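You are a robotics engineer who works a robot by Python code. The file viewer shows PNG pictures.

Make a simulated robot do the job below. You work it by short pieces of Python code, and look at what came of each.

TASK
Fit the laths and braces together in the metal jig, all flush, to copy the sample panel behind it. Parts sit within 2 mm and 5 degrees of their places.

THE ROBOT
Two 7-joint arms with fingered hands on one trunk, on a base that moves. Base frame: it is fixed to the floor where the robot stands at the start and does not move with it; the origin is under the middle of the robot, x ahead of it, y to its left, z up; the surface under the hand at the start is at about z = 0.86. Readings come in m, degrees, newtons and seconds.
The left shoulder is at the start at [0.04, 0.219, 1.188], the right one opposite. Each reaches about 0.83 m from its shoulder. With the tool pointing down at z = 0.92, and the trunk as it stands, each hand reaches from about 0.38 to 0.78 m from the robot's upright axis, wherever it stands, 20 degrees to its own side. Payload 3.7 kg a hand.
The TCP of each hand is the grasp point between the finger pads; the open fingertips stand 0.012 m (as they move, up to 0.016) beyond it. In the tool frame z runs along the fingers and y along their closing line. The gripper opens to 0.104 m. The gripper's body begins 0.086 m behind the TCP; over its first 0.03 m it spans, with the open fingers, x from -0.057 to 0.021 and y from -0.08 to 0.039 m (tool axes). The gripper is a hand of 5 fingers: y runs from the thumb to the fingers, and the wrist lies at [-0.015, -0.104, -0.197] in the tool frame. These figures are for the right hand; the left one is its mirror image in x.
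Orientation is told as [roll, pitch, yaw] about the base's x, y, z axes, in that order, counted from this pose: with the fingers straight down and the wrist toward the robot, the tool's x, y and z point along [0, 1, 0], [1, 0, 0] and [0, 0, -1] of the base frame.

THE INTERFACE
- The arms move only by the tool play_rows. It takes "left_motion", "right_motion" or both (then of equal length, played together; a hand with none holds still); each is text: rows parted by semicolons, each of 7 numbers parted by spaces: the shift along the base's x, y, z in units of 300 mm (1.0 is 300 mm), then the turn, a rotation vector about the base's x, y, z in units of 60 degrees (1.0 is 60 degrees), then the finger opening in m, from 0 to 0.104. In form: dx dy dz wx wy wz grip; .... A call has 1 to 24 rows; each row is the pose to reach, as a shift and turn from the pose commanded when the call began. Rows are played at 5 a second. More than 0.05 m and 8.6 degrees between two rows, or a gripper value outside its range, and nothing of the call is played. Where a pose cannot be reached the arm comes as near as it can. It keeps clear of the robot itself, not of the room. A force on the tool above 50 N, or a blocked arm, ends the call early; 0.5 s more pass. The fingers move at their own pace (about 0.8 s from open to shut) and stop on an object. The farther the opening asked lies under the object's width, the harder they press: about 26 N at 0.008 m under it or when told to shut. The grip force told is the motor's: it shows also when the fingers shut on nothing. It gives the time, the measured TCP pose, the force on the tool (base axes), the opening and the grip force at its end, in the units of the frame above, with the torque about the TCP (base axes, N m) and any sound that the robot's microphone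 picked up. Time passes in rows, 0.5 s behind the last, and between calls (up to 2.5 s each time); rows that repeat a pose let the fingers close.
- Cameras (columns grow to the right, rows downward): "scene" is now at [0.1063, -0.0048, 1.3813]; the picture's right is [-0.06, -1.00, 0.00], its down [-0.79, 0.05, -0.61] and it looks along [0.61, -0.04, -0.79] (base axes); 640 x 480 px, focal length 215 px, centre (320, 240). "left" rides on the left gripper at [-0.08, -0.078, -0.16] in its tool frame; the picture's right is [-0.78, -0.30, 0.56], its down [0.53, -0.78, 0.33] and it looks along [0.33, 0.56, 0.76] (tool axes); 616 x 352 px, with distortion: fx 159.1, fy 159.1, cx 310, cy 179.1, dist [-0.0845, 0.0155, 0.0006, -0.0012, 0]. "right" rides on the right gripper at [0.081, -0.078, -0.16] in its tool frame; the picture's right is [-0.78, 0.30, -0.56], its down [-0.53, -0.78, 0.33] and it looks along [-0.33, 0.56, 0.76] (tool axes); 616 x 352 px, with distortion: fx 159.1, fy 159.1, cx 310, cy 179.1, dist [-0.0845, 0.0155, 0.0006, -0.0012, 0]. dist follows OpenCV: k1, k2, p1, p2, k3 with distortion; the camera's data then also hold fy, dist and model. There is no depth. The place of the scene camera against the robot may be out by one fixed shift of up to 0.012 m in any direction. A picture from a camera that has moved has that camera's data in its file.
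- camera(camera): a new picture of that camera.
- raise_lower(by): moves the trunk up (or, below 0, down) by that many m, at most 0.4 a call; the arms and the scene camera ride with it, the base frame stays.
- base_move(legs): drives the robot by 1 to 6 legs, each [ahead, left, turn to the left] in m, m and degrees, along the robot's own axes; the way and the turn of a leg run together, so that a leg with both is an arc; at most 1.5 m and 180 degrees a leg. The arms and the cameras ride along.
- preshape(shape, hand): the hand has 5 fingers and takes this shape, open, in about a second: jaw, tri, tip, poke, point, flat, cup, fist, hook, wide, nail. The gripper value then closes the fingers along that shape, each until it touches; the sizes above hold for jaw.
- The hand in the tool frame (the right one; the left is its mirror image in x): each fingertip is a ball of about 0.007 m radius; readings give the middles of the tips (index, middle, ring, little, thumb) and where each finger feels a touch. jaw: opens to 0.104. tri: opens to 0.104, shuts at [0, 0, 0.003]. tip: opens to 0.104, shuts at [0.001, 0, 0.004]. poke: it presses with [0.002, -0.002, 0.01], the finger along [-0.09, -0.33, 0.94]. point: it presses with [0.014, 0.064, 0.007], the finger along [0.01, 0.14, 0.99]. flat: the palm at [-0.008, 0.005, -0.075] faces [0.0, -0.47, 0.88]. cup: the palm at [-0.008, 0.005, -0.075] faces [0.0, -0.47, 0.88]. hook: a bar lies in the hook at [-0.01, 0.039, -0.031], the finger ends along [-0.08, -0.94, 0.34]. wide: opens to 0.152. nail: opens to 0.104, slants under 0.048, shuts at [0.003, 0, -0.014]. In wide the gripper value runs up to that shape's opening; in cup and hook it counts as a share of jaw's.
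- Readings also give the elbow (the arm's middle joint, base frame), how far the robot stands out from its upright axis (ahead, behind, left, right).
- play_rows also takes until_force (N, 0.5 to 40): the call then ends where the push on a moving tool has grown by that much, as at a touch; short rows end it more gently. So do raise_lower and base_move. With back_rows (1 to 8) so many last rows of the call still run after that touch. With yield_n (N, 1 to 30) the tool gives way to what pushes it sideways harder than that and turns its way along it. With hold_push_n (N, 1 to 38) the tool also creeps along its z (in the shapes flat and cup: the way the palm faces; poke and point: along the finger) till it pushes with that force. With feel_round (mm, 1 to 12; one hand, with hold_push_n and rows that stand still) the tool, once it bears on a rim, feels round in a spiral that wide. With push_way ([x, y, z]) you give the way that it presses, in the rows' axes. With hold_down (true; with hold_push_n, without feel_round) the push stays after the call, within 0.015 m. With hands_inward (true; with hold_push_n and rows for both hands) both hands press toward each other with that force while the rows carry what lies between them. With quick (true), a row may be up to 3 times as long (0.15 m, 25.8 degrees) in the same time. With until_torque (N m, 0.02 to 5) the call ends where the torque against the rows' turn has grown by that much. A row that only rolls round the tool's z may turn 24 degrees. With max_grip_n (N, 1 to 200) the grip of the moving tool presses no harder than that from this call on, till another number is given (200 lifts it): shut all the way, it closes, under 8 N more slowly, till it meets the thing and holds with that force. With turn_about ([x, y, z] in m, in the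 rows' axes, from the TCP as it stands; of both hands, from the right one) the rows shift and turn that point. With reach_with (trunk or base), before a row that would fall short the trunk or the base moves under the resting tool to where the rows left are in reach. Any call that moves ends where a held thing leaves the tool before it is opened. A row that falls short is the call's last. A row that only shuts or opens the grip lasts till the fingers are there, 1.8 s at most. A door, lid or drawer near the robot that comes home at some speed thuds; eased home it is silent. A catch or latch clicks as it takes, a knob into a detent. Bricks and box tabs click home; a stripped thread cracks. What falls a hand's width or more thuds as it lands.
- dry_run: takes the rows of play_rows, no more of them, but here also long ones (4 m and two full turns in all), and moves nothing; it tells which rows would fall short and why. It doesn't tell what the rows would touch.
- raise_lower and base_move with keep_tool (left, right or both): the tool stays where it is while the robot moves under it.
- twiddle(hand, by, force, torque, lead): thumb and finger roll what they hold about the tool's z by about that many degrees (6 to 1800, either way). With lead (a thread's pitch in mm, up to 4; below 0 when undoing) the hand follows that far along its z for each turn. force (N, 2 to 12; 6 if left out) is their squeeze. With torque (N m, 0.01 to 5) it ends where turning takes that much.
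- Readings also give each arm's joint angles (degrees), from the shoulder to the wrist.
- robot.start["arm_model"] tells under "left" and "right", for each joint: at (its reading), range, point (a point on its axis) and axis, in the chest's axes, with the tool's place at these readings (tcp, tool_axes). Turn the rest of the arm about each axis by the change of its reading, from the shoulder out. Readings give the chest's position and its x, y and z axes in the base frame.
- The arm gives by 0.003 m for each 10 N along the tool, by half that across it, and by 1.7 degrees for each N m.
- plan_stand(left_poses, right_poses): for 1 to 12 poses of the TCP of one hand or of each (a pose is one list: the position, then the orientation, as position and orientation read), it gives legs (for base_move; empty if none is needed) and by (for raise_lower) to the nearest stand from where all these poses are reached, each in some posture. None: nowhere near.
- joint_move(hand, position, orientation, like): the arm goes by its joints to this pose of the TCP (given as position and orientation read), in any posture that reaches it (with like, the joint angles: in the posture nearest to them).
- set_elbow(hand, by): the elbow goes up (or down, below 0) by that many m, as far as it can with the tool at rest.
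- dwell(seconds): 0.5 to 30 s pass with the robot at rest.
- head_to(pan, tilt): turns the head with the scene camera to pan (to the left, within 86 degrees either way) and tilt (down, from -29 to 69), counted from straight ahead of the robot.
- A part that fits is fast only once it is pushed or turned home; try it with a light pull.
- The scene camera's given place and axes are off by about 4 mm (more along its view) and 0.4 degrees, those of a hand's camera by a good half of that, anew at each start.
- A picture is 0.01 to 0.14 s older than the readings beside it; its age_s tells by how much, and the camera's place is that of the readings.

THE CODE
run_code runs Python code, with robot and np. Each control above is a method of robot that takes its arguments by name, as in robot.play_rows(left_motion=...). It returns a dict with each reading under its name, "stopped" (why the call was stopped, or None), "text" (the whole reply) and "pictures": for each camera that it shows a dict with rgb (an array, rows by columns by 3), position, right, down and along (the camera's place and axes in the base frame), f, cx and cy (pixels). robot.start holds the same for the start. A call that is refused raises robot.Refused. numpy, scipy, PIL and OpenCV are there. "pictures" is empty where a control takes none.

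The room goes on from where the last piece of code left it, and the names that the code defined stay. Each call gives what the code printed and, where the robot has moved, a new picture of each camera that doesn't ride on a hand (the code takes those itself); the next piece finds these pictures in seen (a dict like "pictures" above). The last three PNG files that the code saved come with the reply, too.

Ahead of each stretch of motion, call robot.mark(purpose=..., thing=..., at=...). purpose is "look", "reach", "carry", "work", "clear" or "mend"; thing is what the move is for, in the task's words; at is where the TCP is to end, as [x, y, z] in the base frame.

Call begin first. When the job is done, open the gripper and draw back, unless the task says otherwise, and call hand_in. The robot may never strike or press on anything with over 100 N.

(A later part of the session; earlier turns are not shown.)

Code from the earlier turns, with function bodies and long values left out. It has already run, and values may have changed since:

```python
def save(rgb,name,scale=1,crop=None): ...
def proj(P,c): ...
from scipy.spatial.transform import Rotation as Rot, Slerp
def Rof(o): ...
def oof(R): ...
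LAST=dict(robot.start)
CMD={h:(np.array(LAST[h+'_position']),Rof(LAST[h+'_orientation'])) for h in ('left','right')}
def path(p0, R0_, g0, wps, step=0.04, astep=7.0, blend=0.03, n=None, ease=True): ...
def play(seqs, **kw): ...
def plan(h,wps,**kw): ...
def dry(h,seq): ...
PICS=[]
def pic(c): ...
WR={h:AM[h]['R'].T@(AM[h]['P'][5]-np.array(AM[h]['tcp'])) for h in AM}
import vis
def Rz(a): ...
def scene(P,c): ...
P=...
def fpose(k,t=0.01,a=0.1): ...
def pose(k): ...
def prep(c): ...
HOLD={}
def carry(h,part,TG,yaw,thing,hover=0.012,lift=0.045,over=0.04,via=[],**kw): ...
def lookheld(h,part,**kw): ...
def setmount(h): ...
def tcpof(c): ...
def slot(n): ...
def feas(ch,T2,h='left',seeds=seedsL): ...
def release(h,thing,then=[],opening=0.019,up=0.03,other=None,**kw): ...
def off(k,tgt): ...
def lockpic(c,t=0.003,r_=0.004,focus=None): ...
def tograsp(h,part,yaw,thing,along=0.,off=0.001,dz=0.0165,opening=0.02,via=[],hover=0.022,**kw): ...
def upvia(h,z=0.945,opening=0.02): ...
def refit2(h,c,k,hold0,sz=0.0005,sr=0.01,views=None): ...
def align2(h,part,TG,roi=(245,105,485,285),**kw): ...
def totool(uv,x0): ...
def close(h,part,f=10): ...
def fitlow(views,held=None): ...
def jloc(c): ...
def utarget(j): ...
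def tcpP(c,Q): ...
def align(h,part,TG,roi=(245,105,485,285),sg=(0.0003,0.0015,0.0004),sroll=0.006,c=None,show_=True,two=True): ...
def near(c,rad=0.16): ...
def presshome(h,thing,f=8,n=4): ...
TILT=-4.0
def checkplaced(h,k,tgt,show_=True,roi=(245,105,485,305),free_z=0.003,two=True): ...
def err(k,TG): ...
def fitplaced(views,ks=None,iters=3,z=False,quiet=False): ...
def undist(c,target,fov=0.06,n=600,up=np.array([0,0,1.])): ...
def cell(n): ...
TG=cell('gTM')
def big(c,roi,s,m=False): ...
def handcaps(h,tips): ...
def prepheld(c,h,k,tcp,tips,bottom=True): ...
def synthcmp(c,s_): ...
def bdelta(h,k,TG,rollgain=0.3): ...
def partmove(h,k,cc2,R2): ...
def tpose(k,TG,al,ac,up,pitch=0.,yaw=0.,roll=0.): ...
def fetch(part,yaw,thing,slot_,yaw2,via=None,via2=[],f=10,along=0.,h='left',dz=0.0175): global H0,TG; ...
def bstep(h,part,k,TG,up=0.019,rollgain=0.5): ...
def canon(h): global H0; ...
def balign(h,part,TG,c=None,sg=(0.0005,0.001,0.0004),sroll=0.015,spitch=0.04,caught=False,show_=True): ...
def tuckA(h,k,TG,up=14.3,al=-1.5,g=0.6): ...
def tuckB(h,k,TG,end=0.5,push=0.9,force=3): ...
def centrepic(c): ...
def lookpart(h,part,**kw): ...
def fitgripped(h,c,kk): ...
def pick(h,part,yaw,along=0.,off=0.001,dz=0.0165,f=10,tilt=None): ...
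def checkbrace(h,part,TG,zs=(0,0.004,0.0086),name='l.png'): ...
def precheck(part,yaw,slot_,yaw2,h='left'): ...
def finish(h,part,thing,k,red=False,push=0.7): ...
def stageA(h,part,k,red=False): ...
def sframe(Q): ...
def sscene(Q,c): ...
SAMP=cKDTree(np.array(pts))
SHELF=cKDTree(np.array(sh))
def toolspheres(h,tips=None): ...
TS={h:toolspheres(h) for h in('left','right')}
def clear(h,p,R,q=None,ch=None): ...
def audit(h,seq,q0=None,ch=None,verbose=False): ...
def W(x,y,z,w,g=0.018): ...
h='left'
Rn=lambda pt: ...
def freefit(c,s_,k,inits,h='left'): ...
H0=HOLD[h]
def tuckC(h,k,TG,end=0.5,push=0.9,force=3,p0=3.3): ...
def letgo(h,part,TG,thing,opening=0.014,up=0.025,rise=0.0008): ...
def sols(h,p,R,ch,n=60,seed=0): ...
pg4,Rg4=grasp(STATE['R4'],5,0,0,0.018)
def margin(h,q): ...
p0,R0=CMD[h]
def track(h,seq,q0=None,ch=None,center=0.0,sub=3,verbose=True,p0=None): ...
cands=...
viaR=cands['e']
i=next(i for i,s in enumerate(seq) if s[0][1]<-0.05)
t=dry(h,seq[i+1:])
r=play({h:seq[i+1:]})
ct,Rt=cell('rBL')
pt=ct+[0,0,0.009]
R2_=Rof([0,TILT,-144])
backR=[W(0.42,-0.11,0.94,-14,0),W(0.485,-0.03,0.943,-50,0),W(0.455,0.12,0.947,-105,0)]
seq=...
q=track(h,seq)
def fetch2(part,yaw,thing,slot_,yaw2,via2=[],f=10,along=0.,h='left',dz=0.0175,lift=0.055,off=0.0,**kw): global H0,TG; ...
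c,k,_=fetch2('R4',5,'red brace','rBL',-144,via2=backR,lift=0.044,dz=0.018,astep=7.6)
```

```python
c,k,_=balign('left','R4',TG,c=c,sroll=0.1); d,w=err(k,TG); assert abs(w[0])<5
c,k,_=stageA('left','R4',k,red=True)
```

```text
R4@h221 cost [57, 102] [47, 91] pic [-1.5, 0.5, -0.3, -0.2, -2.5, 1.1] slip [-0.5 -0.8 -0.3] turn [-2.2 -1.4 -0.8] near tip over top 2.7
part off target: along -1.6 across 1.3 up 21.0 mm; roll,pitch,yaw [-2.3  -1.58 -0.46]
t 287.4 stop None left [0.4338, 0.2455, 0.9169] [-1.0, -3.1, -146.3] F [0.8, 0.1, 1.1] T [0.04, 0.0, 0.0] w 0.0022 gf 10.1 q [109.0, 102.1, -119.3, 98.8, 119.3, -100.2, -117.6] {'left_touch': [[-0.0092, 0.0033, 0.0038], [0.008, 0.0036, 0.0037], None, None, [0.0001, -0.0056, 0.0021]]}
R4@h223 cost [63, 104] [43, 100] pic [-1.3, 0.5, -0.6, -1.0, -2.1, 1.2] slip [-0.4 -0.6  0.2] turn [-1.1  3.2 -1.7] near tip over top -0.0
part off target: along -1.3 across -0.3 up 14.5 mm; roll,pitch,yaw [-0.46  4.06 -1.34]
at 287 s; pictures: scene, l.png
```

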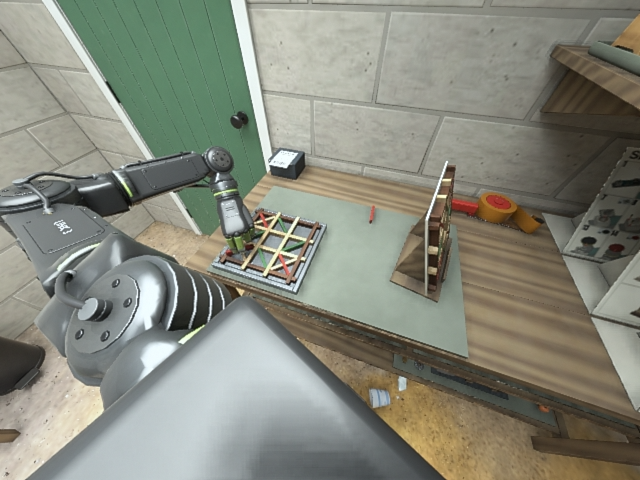

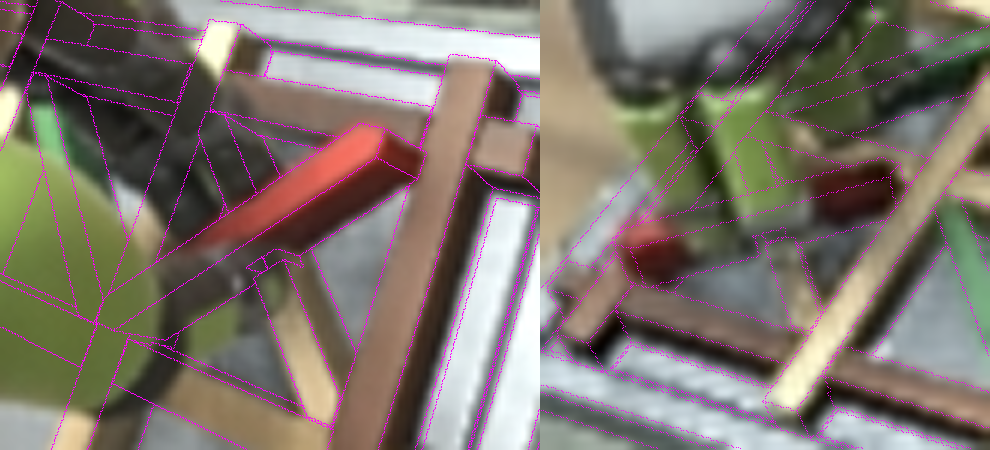

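```python
def finish(h,part,thing,k,red=False,push=0.9):
    robot.mark(purpose='work',thing=thing,at=(CMD[h][0]-[0,0,0.005 if red else 0.014]).round(4).tolist())
    r=tuckC(h,k,TG,end=9.5 if red else 0.5,push=push)
    c,k,_=balign(h,part,TG,spitch=0.1,sroll=0.05); d,w=err(k,TG)
    ok=(d[2]<14 and d[2]+abs(w[1])*0.68<15.3) if red else (d[2]<4 and abs(w[1])<6)
    if not ok: raise RuntimeError('brace is not in')
    letgo(h,part,TG,thing,opening=0.015,up=0.018 if red else 0.025,rise=0.0003 if red else 0.0008)
    return checkbrace(h,part,TG,zs=(0,0.004,0.0086) if red else (0,0.004),name='l2.png')
c=finish('left','R4','red brace',k,red=True,push=0.9)
```

```text
t 289.0 stop stopped in row 5 (left hand): the force on the tool changed by as much as was asked; the commanded pose now lies on the row's line, as far along as the tool got left [0.4331, 0.2435, 0.9161] [1.8, -3.0, -145.4] F [-0.3, 1.0, 0.8] T [0.01, 0.0, 0.05] w 0.0022 gf 9.9 q [109.1, 103.7, -119.2, 99.2, 119.6, -98.6, -119.0] {'left_touch': [[-0.0089, 0.0041, 0.0045], [0.0084, 0.0031, 0.0039], None, None, [0.0006, -0.0051, 0.0035]]}
R4@h225 cost [59, 106] [36, 97] pic [-1.8, -0.3, -0.4, -1.9, -1.5, 1.4] slip [-0.5 -0.8 -0.1] turn [-2.1 -0.7 -0.1] near tip over top -6.5
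part off target: along 0.9 across -0.6 up 12.3 mm; roll,pitch,yaw [-1.46 -2.39  1.32]
t 291.3 stop None left [0.4341, 0.2439, 0.9336] [1.8, -3.0, -145.4] F [0.7, -0.2, 0.7] T [-0.02, -0.01, 0.03] w 0.0161 gf 0.2 q [109.5, 104.2, -116.1, 99.8, 120.2, -101.5, -117.1] {}
R4@j off: along 0.3 across 0.4 up -0.2 mm; rpy [-0.   -0.48 -0.19] [(94, -0.2), (95, -0.2), (134, 0.4)]
at 291 s; pictures: scene, l.png, l2.png
```

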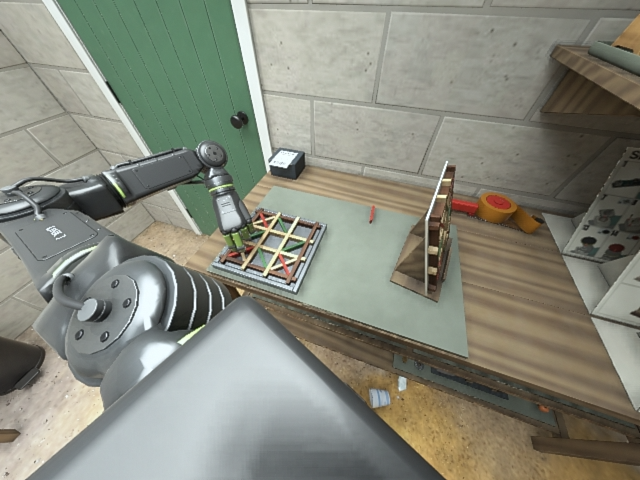

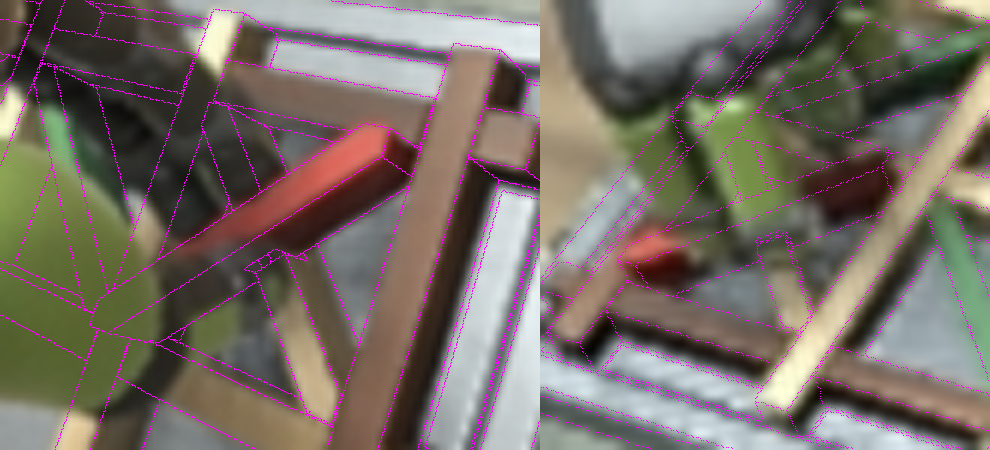

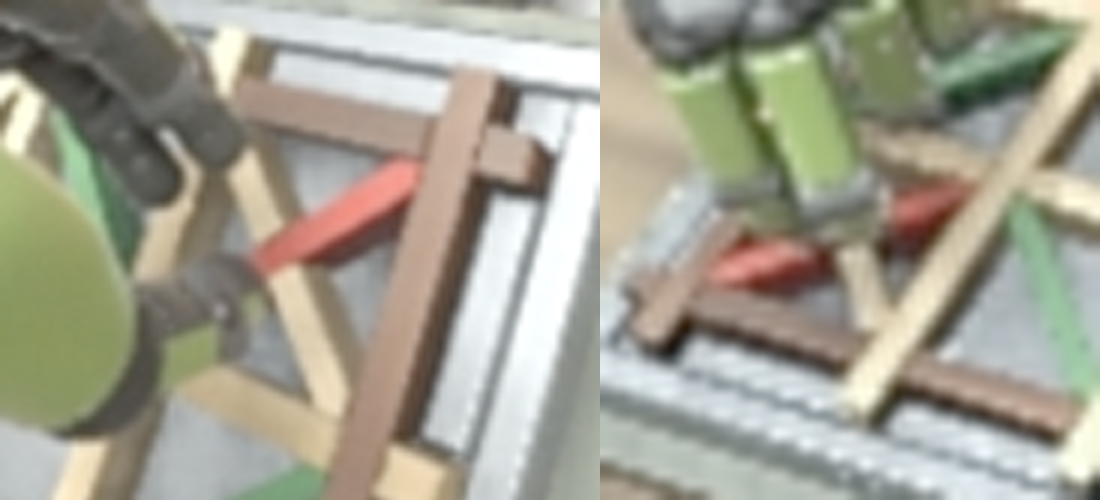

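```python
print([(i,PICS[i]['name'],PICS[i]['tcp'][0].round(2).tolist() if PICS[i].get('tcp') is not None else None) for i in list(range(0,14))+[128,129,130,138,139,140]])
print({k:round(v,4) for k,v in P.items() if k.startswith('s_') or k.startswith('W3')})
v=PICS[139]; save(vis.overlay(v,P,scene,(200,20,520,260),4),'l.png')
v=PICS[129]; save(vis.overlay(v,P,scene,(200,20,520,260),4),'l2.png')
```

```text
[(0, 'scene', None), (1, 'left', [0.46, 0.18, 1.12]), (2, 'right', [0.46, -0.18, 1.17]), (3, 'right', [0.47, -0.36, 1.17]), (4, 'scene', None), (5, 'right', [0.42, -0.29, 1.17]), (6, 'left', [0.46, 0.18, 1.12]), (7, 'scene', None), (8, 'scene', None), (9, 'scene', None), (10, 'left', [0.55, 0.18, 1.0]), (11, 'left', [0.68, 0.17, 0.92]), (12, 'scene', None), (13, 'left', [0.71, 0.14, 0.91]), (128, 'scene', None), (129, 'left', [0.67, 0.0, 0.91]), (130, 'left', [0.67, 0.0, 0.89]), (138, 'scene', None), (139, 'left', [0.63, -0.14, 0.91]), (140, 'left', [0.63, -0.14, 0.89])]
{'W3_x': 0.6737, 'W3_y': -0.3158, 'W3_a': -1.647, 's_x': 0.5166, 's_y': -0.2798, 's_z': 1.0031, 's_a': -0.341, 's_l': 0.3503, 's_bv': 0.0037, 's_bt': 0.0047, 's_bw': 0.1202, 's_bh': 0.1157, 's_pt': 0.0064, 's_py': 0.0078, 's_pw': 0.1206, 's_pd': 0.0624}
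at 291 s; pictures: l.png, l2.png
```

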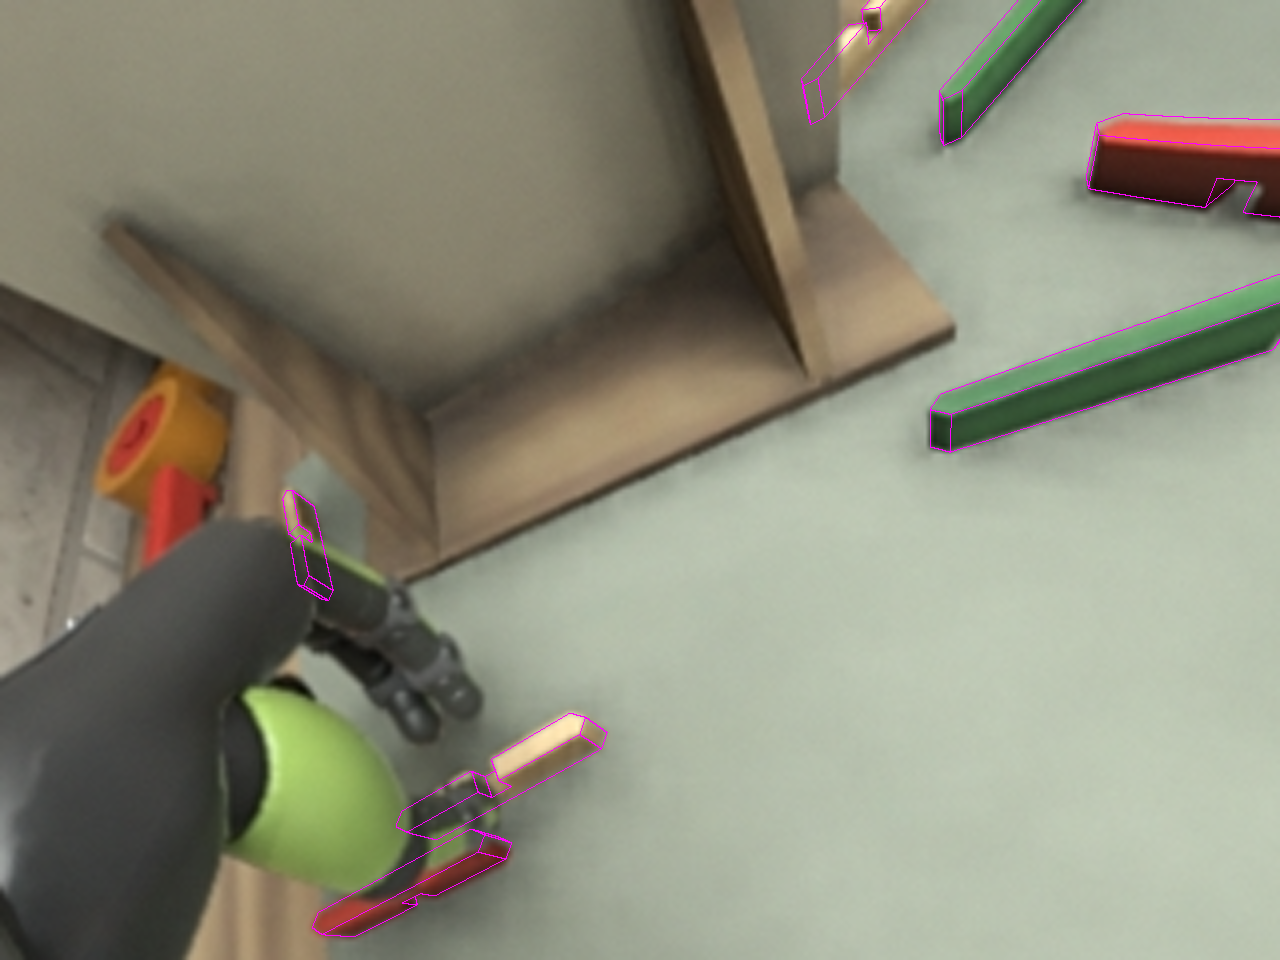

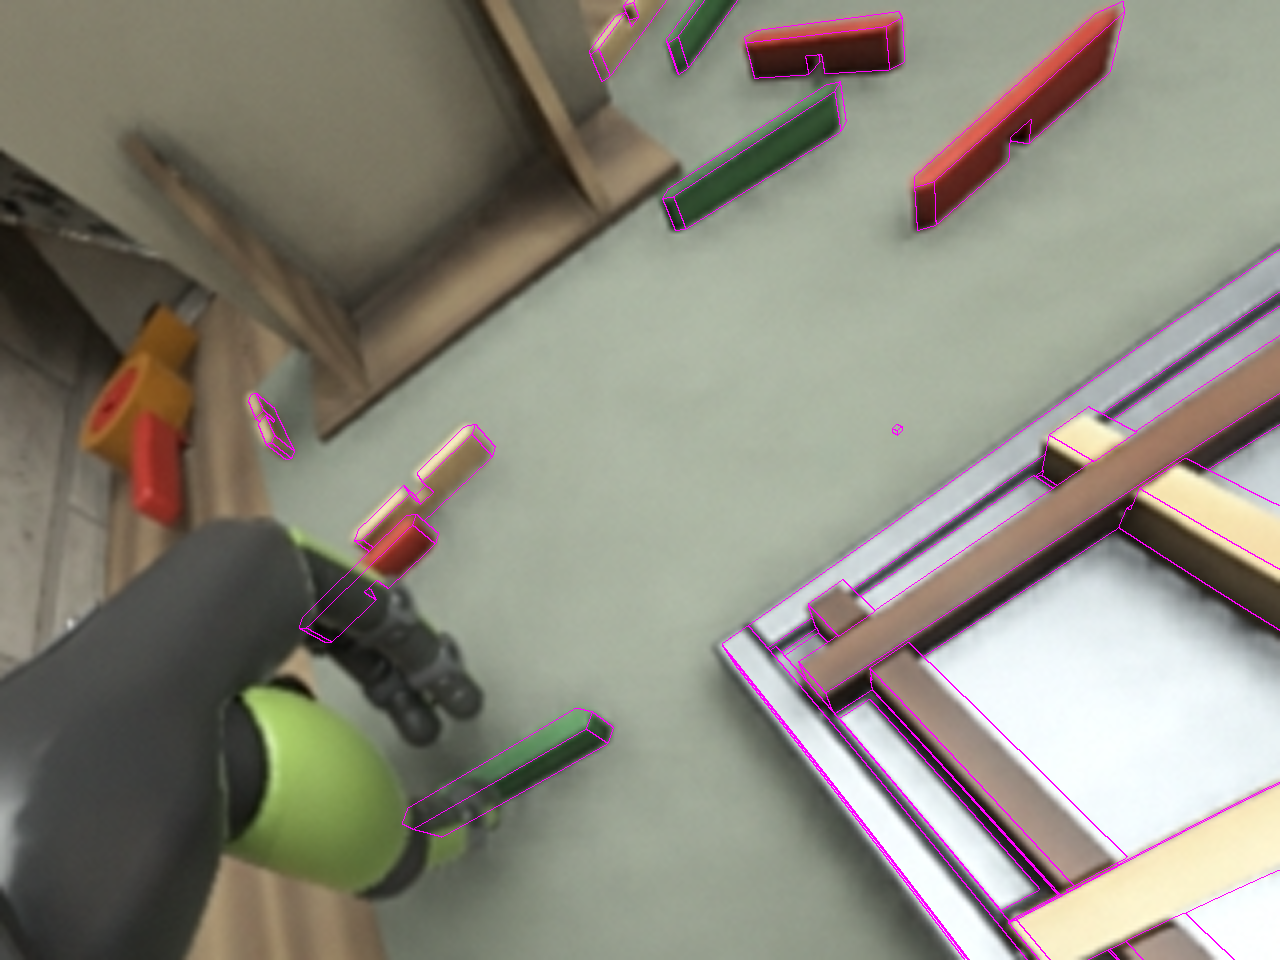

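```python
vs=[PICS[i] for i in (129,130,139,140)]
for v in vs:
    if 'mask' not in v: prep(v)
print(pose('W3'))
sd=vis.fit(vs,P,scene,fpose('W3',0.005,0.1),iters=8,extra=[1.2,0.8,0.4,0],focus={'W3'},gain=1.1,verbose=False); print(pose('W3'),sd,[round(v['last']['cost']) for v in vs])
save(np.concatenate([vis.overlay(v,P,scene,(250,105,300,175),6) for v in vs],1),'l.png')
def dots(v,pts,roi,s,col=(0,255,255)):
    im=big(v,roi,s).copy(); uv=proj(pts,vis.fixed(v,P)); uv=((uv-np.array(roi[:2])+0.5)*s).round().astype(int)
    for u,w_ in uv:
        if 0<=u<im.shape[1] and 0<=w_<im.shape[0]: im[w_,u]=col; im[min(w_+1,im.shape[0]-1),u]=col
    return im
print(SAMP.data.shape)
save(dots(PICS[129],SAMP.data,(130,0,430,200),4),'l2.png')
```

```text
('W3', 0.6737, -0.3158, -94.37)
('W3', 0.6743, -0.3153, -95.45) {'W3_x': np.float64(0.00029838096672333734), 'W3_y': np.float64(0.0009113826781066434), 'W3_a': np.float64(0.01189807002229467)} [29, 31, 41, 31]
(9700, 3)
at 291 s; pictures: l.png, l2.png
```

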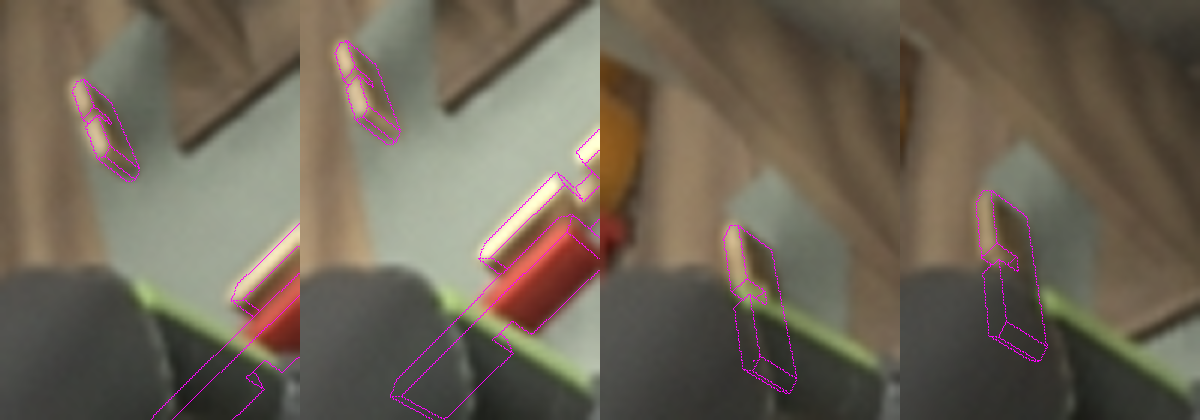

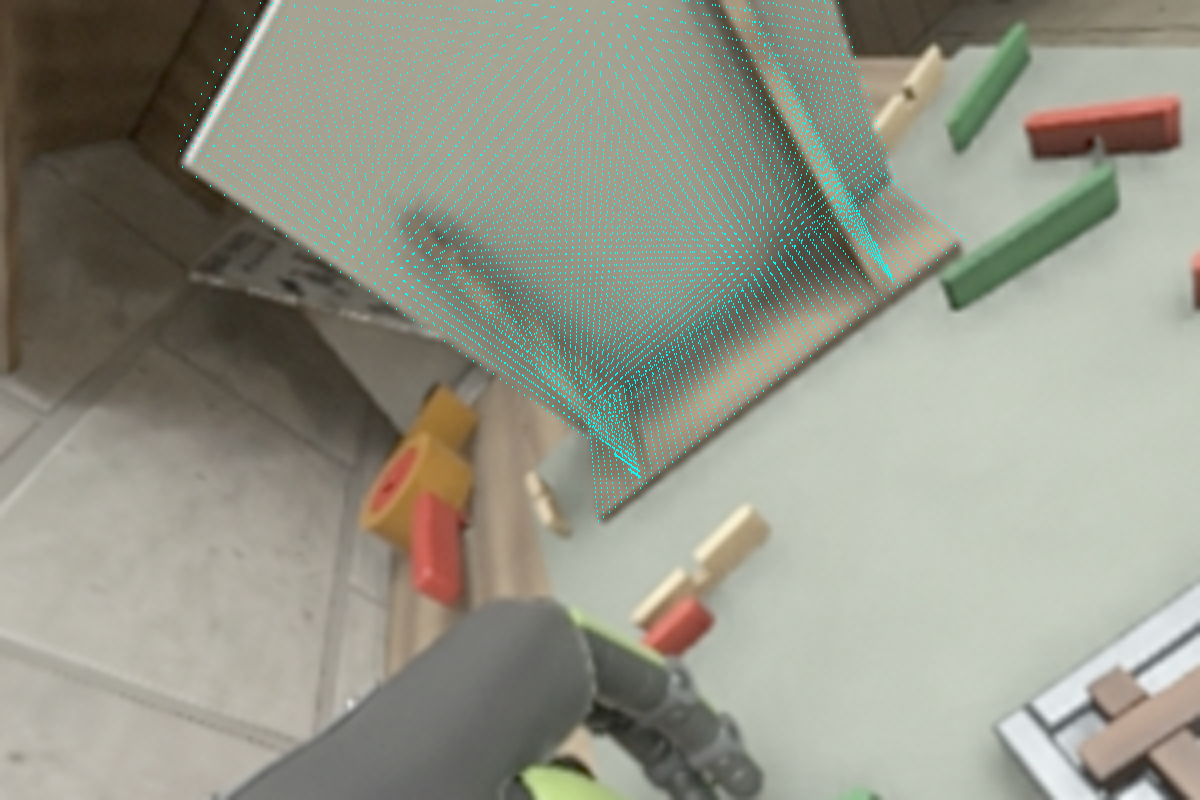

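```python
s_=prep(pic('scene')); sf=vis.fixed(s_,P)
def onz(v,u,w_,z):
    # numeric inverse of proj on the plane z
    from scipy.optimize import least_squares
    f=vis.fixed(v,P); r_=least_squares(lambda a: proj(np.array([a[0],a[1],z]),f)-[u,w_],[0.6,-0.2]); return r_.x.round(3)
im=big(s_,(340,140,620,300),4).copy(); save(im,'l.png')
save(vis.overlay(s_,P,scene,(355,195,390,235),16),'l2.png')
save(big(PICS[129],(190,70,290,190),8),'l0.png')
```

```text
at 291 s; pictures: l.png, l2.png, l0.png
```

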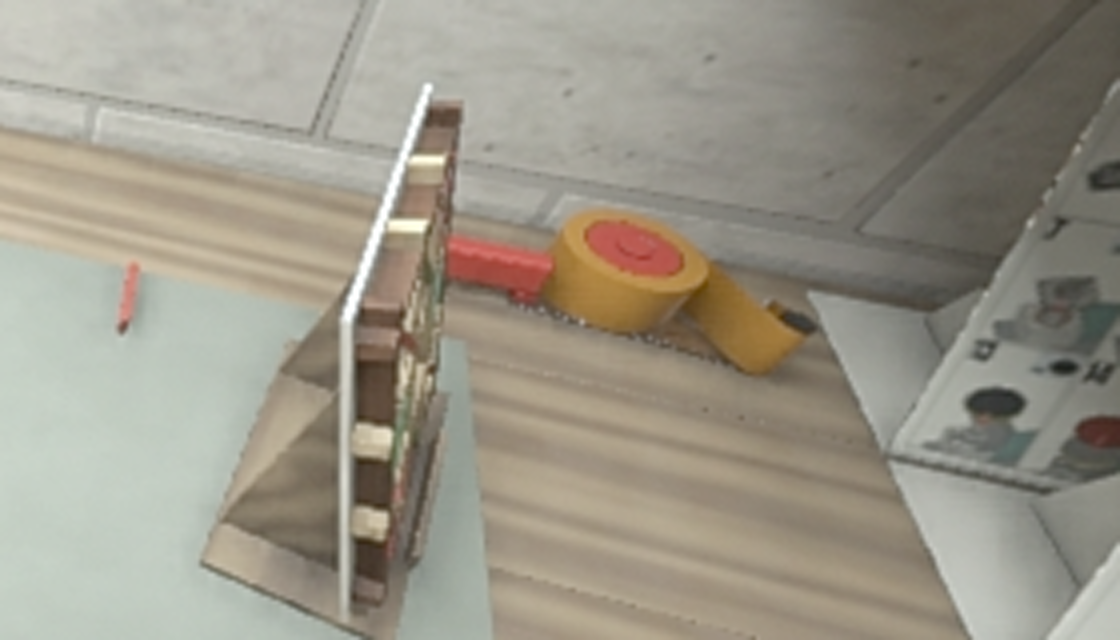

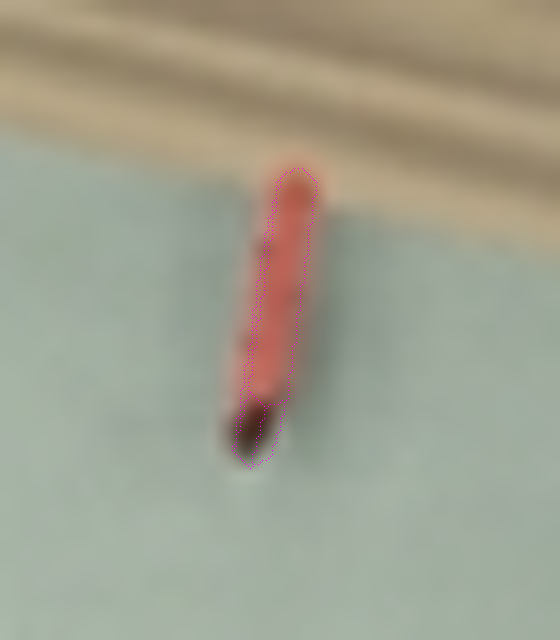

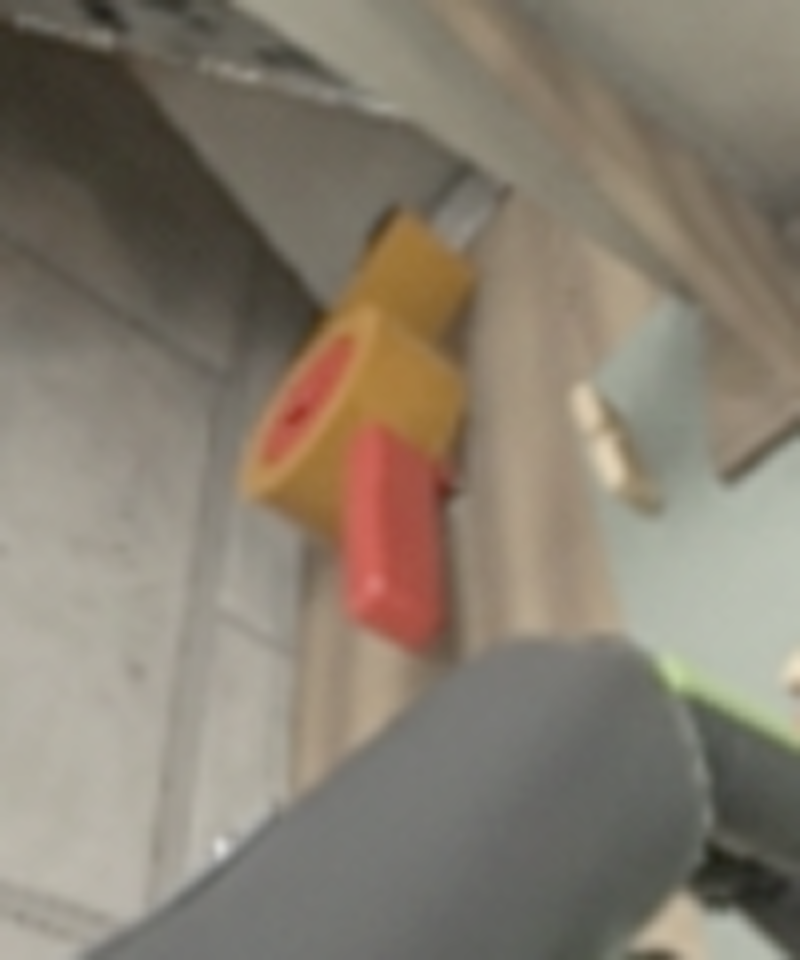

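```python
zT=0.8705
S4=lambda x,y,z=zT: onz(s_,340+x/4-.5,140+y/4-.5,z)
print('table back edge',S4(0,127),S4(300,188),S4(780,275))
print('handle bottom front',S4(450,283),S4(535,300),'roll base front',S4(620,332),'roll top centre',S4(635,248,zT+0.05))
print('mat corner',S4(465,342),'mat far edge',S4(0,240),S4(300,308))
L8=lambda x,y,z=zT: onz(PICS[129],190+x/8-.5,70+y/8-.5,z)
print('handle near end bottom',L8(440,630),L8(420,650),'top',L8(372,588,zT+0.035),L8(350,600,zT+0.035),'handle far',L8(445,490),'roll base',L8(465,400),'table back',L8(298,780),L8(305,560))
print(SHELF.data.min(0),SHELF.data.max(0),len(SHELF.data))
pts=SAMP.data; F=Rz(P['s_a']); loc=(pts-[P['s_x'],P['s_y'],0])@F; far=pts[loc[:,0]>0.115]; 
for z0 in(0.88,0.9,0.95,1.0,1.05,1.1): m=abs(far[:,2]-z0)<0.006; print(z0,far[m].min(0).round(3),far[m].max(0).round(3))
```

```text
table back edge [0.936 0.019] [ 0.88  -0.289] [ 0.821 -0.704]
handle bottom front [ 0.758 -0.406] [ 0.747 -0.475] roll base front [ 0.718 -0.535] roll top centre [ 0.768 -0.534]
mat corner [ 0.682 -0.402] mat far edge [ 0.747 -0.002] [ 0.701 -0.27 ]
handle near end bottom [ 0.778 -0.36 ] [ 0.791 -0.362] top [ 0.773 -0.346] [ 0.785 -0.356] handle far [ 0.754 -0.452] roll base [ 0.727 -0.506] table back [ 0.872 -0.375] [ 0.848 -0.544]
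[ 0.23   -1.1776  0.87  ] [ 0.895 -0.35   1.48 ] 16566
0.88 [ 0.608 -0.372  0.879] [ 0.654 -0.252  0.886]
0.9 [ 0.613 -0.358  0.894] [ 0.626 -0.33   0.905]
0.95 [ 0.619 -0.34   0.945] [ 0.632 -0.314  0.955]
1.0 [ 0.625 -0.323  0.996] [ 0.638 -0.297  1.005]
1.05 [ 0.631 -0.305  1.044] [ 0.645 -0.279  1.054]
1.1 [ 0.638 -0.288  1.094] [ 0.651 -0.262  1.105]
at 291 s; pictures: none, as the robot has not moved
```

```python
from scipy.spatial import cKDTree
g_=[]
for y in np.arange(-0.48,-0.344,0.006):
    xc=0.782+(y+0.355)*0.2
    for x in np.arange(-0.018,0.019,0.006): 
        for z in(0.88,0.895,0.908): g_.append([xc+x,y,z])
for a in np.linspace(0,2*np.pi,50):
    for r_ in(0.02,0.04,0.058):
        for z in(0.89,0.922): g_.append([0.77+r_*np.cos(a),-0.534+r_*np.sin(a),z])
TAPE=cKDTree(np.array(g_))
wn=np.array([-0.984,0.178,0]); w0=np.array([0.88,-0.289,0])
def chain(pts,rs,n=4): return np.array([np.r_[np.array(a)+(np.array(b)-np.array(a))*t,r] for a,b,r in zip(pts[:-1],pts[1:],rs) for t in np.linspace(0,1,n)])
def handS(h,op):
    # left hand spheres at this opening
    T=TS['left'].copy(); t=(op-0.018)/(0.104-0.018); e=op/2+0.008
    th=chain([(0,-e,0.003),(0,-0.026-0.030*t,-0.019-0.002*t),(0,-0.0295-0.018*t,-0.045-0.004*t),(0,-0.025,-0.08)],[0.008,0.010,0.018])
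    fs=[chain([(x,e,0.004),(x,0.032+0.033*t,-0.005-0.008*t),(x,0.05+0.014*t,-0.024-0.014*t),(x,0.03,-0.072)],[0.0075,0.0085,0.01]) for x in(-0.0088,0.0085)]
    T=np.r_[th,fs[0],fs[1],T[36:]]
    if h=='right': T[:,0]*=-1
    return T
def clr(h,p,R,op=0.018,S_=None):
    S_=handS(h,op) if S_ is None else S_; c_=p+S_[:,:3]@R.T; r_=S_[:,3]
    return np.array([(SAMP.query(c_)[0]-r_).min(),((c_-w0)@wn-r_).min(),(TAPE.query(c_)[0]-r_).min(),(SHELF.query(c_)[0]-r_).min(),(c_[:,2]-r_).min()-P['zt']])
c3=np.array([P['W3_x'],P['W3_y'],P['zt']]); a3=np.degrees(P['W3_a']); ax3=np.array([np.cos(P['W3_a']),np.sin(P['W3_a']),0])
def Rtool(yaw,pitch,roll): return Rof([0,0,yaw])@Rot.from_euler('y',roll,degrees=True).as_matrix()@Rot.from_euler('x',pitch,degrees=True).as_matrix()
print(oof(Rtool(0,10,0)),oof(Rtool(0,0,10)))
out=[]
for hh in('left','right'):
  S_=handS(hh,0.02)
  for sense in(90,270):
    for dy in(-15,0,15):
      for pt in(-10,0,10):
        for ro in range(-70,71,10):
          for al in(-0.026,-0.015,0,0.015):
            R=Rtool(a3+sense+dy,pt,ro); p=c3+ax3*al+[0,0,0.0175]; d=clr(hh,p,R,S_=S_)
            if d[:4].min()>0.008 and d[4]>0.002: out.append((d[:4].min(),hh,a3+sense+dy,pt,ro,al,d.round(3),(p+R@WR[hh]).round(3)))
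for hh in('left','right'):
  for se in(-5,175):
    o=[a for a in out if a[1]==hh and abs(a[2]-se)<30]; o.sort(key=lambda a:-a[0]); print(hh,se,len(o))
    for sg in(-1,1):
        for a in [a for a in o if a[4]*sg>0][:3]: print('  ',a[2:])
```

```text
[ 0. 10.  0.] [10.  0.  0.]
left -5 9
   (np.float64(-20.44858818414508), -10, -50, 0, array([0.011, 0.138, 0.045, 0.05 , 0.003]), array([ 0.596, -0.132,  0.992]))
   (np.float64(-20.44858818414508), -10, -60, 0, array([0.011, 0.137, 0.047, 0.051, 0.002]), array([ 0.602, -0.118,  0.965]))
   (np.float64(-20.44858818414508), -10, -50, -0.015, array([0.01 , 0.139, 0.055, 0.059, 0.003]), array([ 0.598, -0.117,  0.992]))
   (np.float64(9.55141181585492), 0, 30, 0.015, array([0.01 , 0.132, 0.03 , 0.035, 0.002]), array([ 0.584, -0.432,  1.068]))
   (np.float64(9.55141181585492), -10, 50, 0.015, array([0.008, 0.133, 0.031, 0.037, 0.003]), array([ 0.558, -0.477,  1.015]))
left 175 1
   (np.float64(189.55141181585492), -10, 20, -0.015, array([0.008, 0.024, 0.071, 0.064, 0.004]), array([ 0.803, -0.232,  1.061]))
right -5 7
   (np.float64(-20.44858818414508), -10, -50, -0.015, array([0.01 , 0.139, 0.055, 0.059, 0.003]), array([ 0.591, -0.135,  1.015]))
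   (np.float64(-20.44858818414508), 0, -30, -0.026, array([0.009, 0.137, 0.051, 0.055, 0.002]), array([ 0.609, -0.173,  1.068]))
   (np.float64(-20.44858818414508), -10, -40, -0.026, array([0.008, 0.14 , 0.061, 0.065, 0.004]), array([ 0.584, -0.146,  1.034]))
   (np.float64(9.55141181585492), -10, 60, 0.015, array([0.01 , 0.133, 0.031, 0.037, 0.002]), array([ 0.564, -0.511,  0.965]))
   (np.float64(9.55141181585492), 0, 30, 0.015, array([0.01 , 0.133, 0.03 , 0.035, 0.002]), array([ 0.588, -0.458,  1.053]))
   (np.float64(9.55141181585492), -10, 50, 0.015, array([0.008, 0.134, 0.031, 0.037, 0.003]), array([ 0.562, -0.496,  0.992]))
right 175 2
   (np.float64(189.55141181585492), -10, 20, -0.015, array([0.008, 0.033, 0.071, 0.074, 0.004]), array([ 0.799, -0.204,  1.05 ]))
at 291 s; pictures: none, as the robot has not moved
```

```python
names=['thumb']*12+['index']*12+['middle']*12+['ring']*8+['little']*8+['palm']*12+['neck']*4+['wrist']*4+['cam']*4+['camarm']*4
def who(h,p,R,op):
    S_=handS(h,op); c_=p+S_[:,:3]@R.T; d=SAMP.query(c_)[0]-S_[:,3]
    return {n:round(float(min(d[i] for i in range(len(d)) if names[i]==n))*1000) for n in dict.fromkeys(names)}
for pt in(-6,0):
  for ro in(0,-10,-20,-30,-40):
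    R=Rtool(a3,pt,ro); p=c3+[0,0,0.0175]; print('len',pt,ro,clr('left',p,R,0.092).round(3),(p+R@WR['left']).round(3),who('left',p,R,0.092))
for dy in(0,-8,-15,-22):
  for pt in(-10,0,8):
    best=max(((clr('left',c3+ax3*al+[0,0,0.0175],Rtool(a3+90+dy,pt,ro),0.018)[0],ro,al) for ro in range(-70,-19,5) for al in(-0.028,-0.02,-0.01,0)))
    _,ro,al=best; R=Rtool(a3+90+dy,pt,ro); p=c3+ax3*al+[0,0,0.0175]; print('wid',dy,pt,ro,al,clr('left',p,R).round(3),who('left',p,R,0.018))
```

```text
len -6 0 [0.017 0.131 0.06  0.051 0.001] [ 0.701 -0.193  1.075] {'thumb': 19, 'index': 26, 'middle': 43, 'ring': 57, 'little': 69, 'palm': 17, 'neck': 23, 'wrist': 29, 'cam': 25, 'camarm': 35}
len -6 -10 [0.017 0.099 0.048 0.035 0.001] [ 0.733 -0.196  1.07 ] {'thumb': 17, 'index': 37, 'middle': 54, 'ring': 67, 'little': 79, 'palm': 33, 'neck': 40, 'wrist': 50, 'cam': 27, 'camarm': 37}
len -6 -20 [0.016 0.069 0.036 0.02  0.001] [ 0.763 -0.199  1.059] {'thumb': 16, 'index': 38, 'middle': 53, 'ring': 75, 'little': 88, 'palm': 48, 'neck': 58, 'wrist': 75, 'cam': 32, 'camarm': 42}
len -6 -30 [0.015 0.041 0.022 0.008 0.002] [ 0.791 -0.201  1.043] {'thumb': 15, 'index': 39, 'middle': 53, 'ring': 83, 'little': 96, 'palm': 62, 'neck': 74, 'wrist': 102, 'cam': 42, 'camarm': 52}
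len -6 -40 [0.014 0.016 0.007 0.004 0.003] [ 0.816 -0.204  1.022] {'thumb': 14, 'index': 40, 'middle': 52, 'ring': 87, 'little': 97, 'palm': 74, 'neck': 90, 'wrist': 128, 'cam': 63, 'camarm': 73}
len 0 0 [0.006 0.13  0.058 0.049 0.006] [ 0.699 -0.213  1.087] {'thumb': 20, 'index': 28, 'middle': 45, 'ring': 57, 'little': 69, 'palm': 17, 'neck': 16, 'wrist': 10, 'cam': 6, 'camarm': 16}
len 0 -10 [0.009 0.096 0.047 0.033 0.005] [ 0.733 -0.216  1.082] {'thumb': 19, 'index': 36, 'middle': 53, 'ring': 67, 'little': 79, 'palm': 34, 'neck': 35, 'wrist': 35, 'cam': 9, 'camarm': 19}
len 0 -20 [0.014 0.063 0.035 0.018 0.003] [ 0.765 -0.219  1.07 ] {'thumb': 19, 'index': 36, 'middle': 52, 'ring': 75, 'little': 88, 'palm': 49, 'neck': 54, 'wrist': 65, 'cam': 14, 'camarm': 24}
len 0 -30 [0.018 0.033 0.02  0.005 0.002] [ 0.795 -0.222  1.053] {'thumb': 18, 'index': 36, 'middle': 50, 'ring': 82, 'little': 95, 'palm': 62, 'neck': 72, 'wrist': 96, 'cam': 29, 'camarm': 39}
len 0 -40 [0.018 0.007 0.004 0.001 0.001] [ 0.822 -0.224  1.031] {'thumb': 18, 'index': 36, 'middle': 49, 'ring': 88, 'little': 99, 'palm': 74, 'neck': 89, 'wrist': 124, 'cam': 56, 'camarm': 66}
wid 0 -10 -55 -0.02 [0.008 0.146 0.071 0.075 0.002] {'thumb': 8, 'index': 48, 'middle': 43, 'ring': 20, 'little': 25, 'palm': 30, 'neck': 19, 'wrist': 62, 'cam': 15, 'camarm': 25}
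wid 0 0 -55 -0.01 [0.013 0.14  0.055 0.06  0.001] {'thumb': 13, 'index': 50, 'middle': 46, 'ring': 21, 'little': 23, 'palm': 35, 'neck': 21, 'wrist': 76, 'cam': 22, 'camarm': 32}
wid 0 8 -55 0 [ 0.017  0.136  0.042  0.047 -0.001] {'thumb': 17, 'index': 52, 'middle': 48, 'ring': 25, 'little': 24, 'palm': 40, 'neck': 24, 'wrist': 72, 'cam': 23, 'camarm': 33}
wid -8 -10 -60 0 [0.011 0.141 0.052 0.056 0.002] {'thumb': 11, 'index': 53, 'middle': 49, 'ring': 14, 'little': 13, 'palm': 26, 'neck': 11, 'wrist': 65, 'cam': 28, 'camarm': 38}
wid -8 0 -55 0 [0.015 0.136 0.043 0.047 0.001] {'thumb': 15, 'index': 52, 'middle': 49, 'ring': 25, 'little': 25, 'palm': 38, 'neck': 23, 'wrist': 74, 'cam': 25, 'camarm': 35}
wid -8 8 -55 0 [ 0.017  0.134  0.038  0.042 -0.001] {'thumb': 17, 'index': 51, 'middle': 48, 'ring': 32, 'little': 32, 'palm': 50, 'neck': 36, 'wrist': 82, 'cam': 33, 'camarm': 43}
wid -15 -10 -55 0 [0.012 0.138 0.046 0.051 0.002] {'thumb': 12, 'index': 52, 'middle': 50, 'ring': 23, 'little': 23, 'palm': 33, 'neck': 19, 'wrist': 74, 'cam': 26, 'camarm': 36}
wid -15 0 -50 0 [0.016 0.134 0.038 0.043 0.001] {'thumb': 16, 'index': 51, 'middle': 49, 'ring': 34, 'little': 34, 'palm': 45, 'neck': 31, 'wrist': 75, 'cam': 19, 'camarm': 29}
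wid -15 8 -60 0 [ 0.017  0.132  0.035  0.04  -0.001] {'thumb': 17, 'index': 50, 'middle': 48, 'ring': 36, 'little': 37, 'palm': 54, 'neck': 44, 'wrist': 96, 'cam': 57, 'camarm': 67}
wid -22 -10 -50 0 [0.014 0.136 0.042 0.047 0.003] {'thumb': 14, 'index': 51, 'middle': 50, 'ring': 31, 'little': 32, 'palm': 39, 'neck': 26, 'wrist': 76, 'cam': 23, 'camarm': 33}
wid -22 0 -55 0 [0.016 0.132 0.036 0.041 0.001] {'thumb': 16, 'index': 50, 'middle': 49, 'ring': 38, 'little': 39, 'palm': 56, 'neck': 44, 'wrist': 90, 'cam': 44, 'camarm': 54}
wid -22 8 -70 0 [ 0.017  0.122  0.033  0.038 -0.011] {'thumb': 17, 'index': 50, 'middle': 48, 'ring': 40, 'little': 44, 'palm': 57, 'neck': 43, 'wrist': 111, 'cam': 95, 'camarm': 105}
at 291 s; pictures: none, as the robot has not moved
```

```python
v=pic('right'); save(big(v,(0,0,616,352),2),'l.png')
v=[x for x in PICS[169:174] if x['name']=='left'][0]; save(big(v,(0,0,616,352),2),'l2.png'); print(v['tcp'][0])
```

```text
[ 0.325  -0.2541  0.9098]
at 291 s; pictures: l.png, l2.png
```

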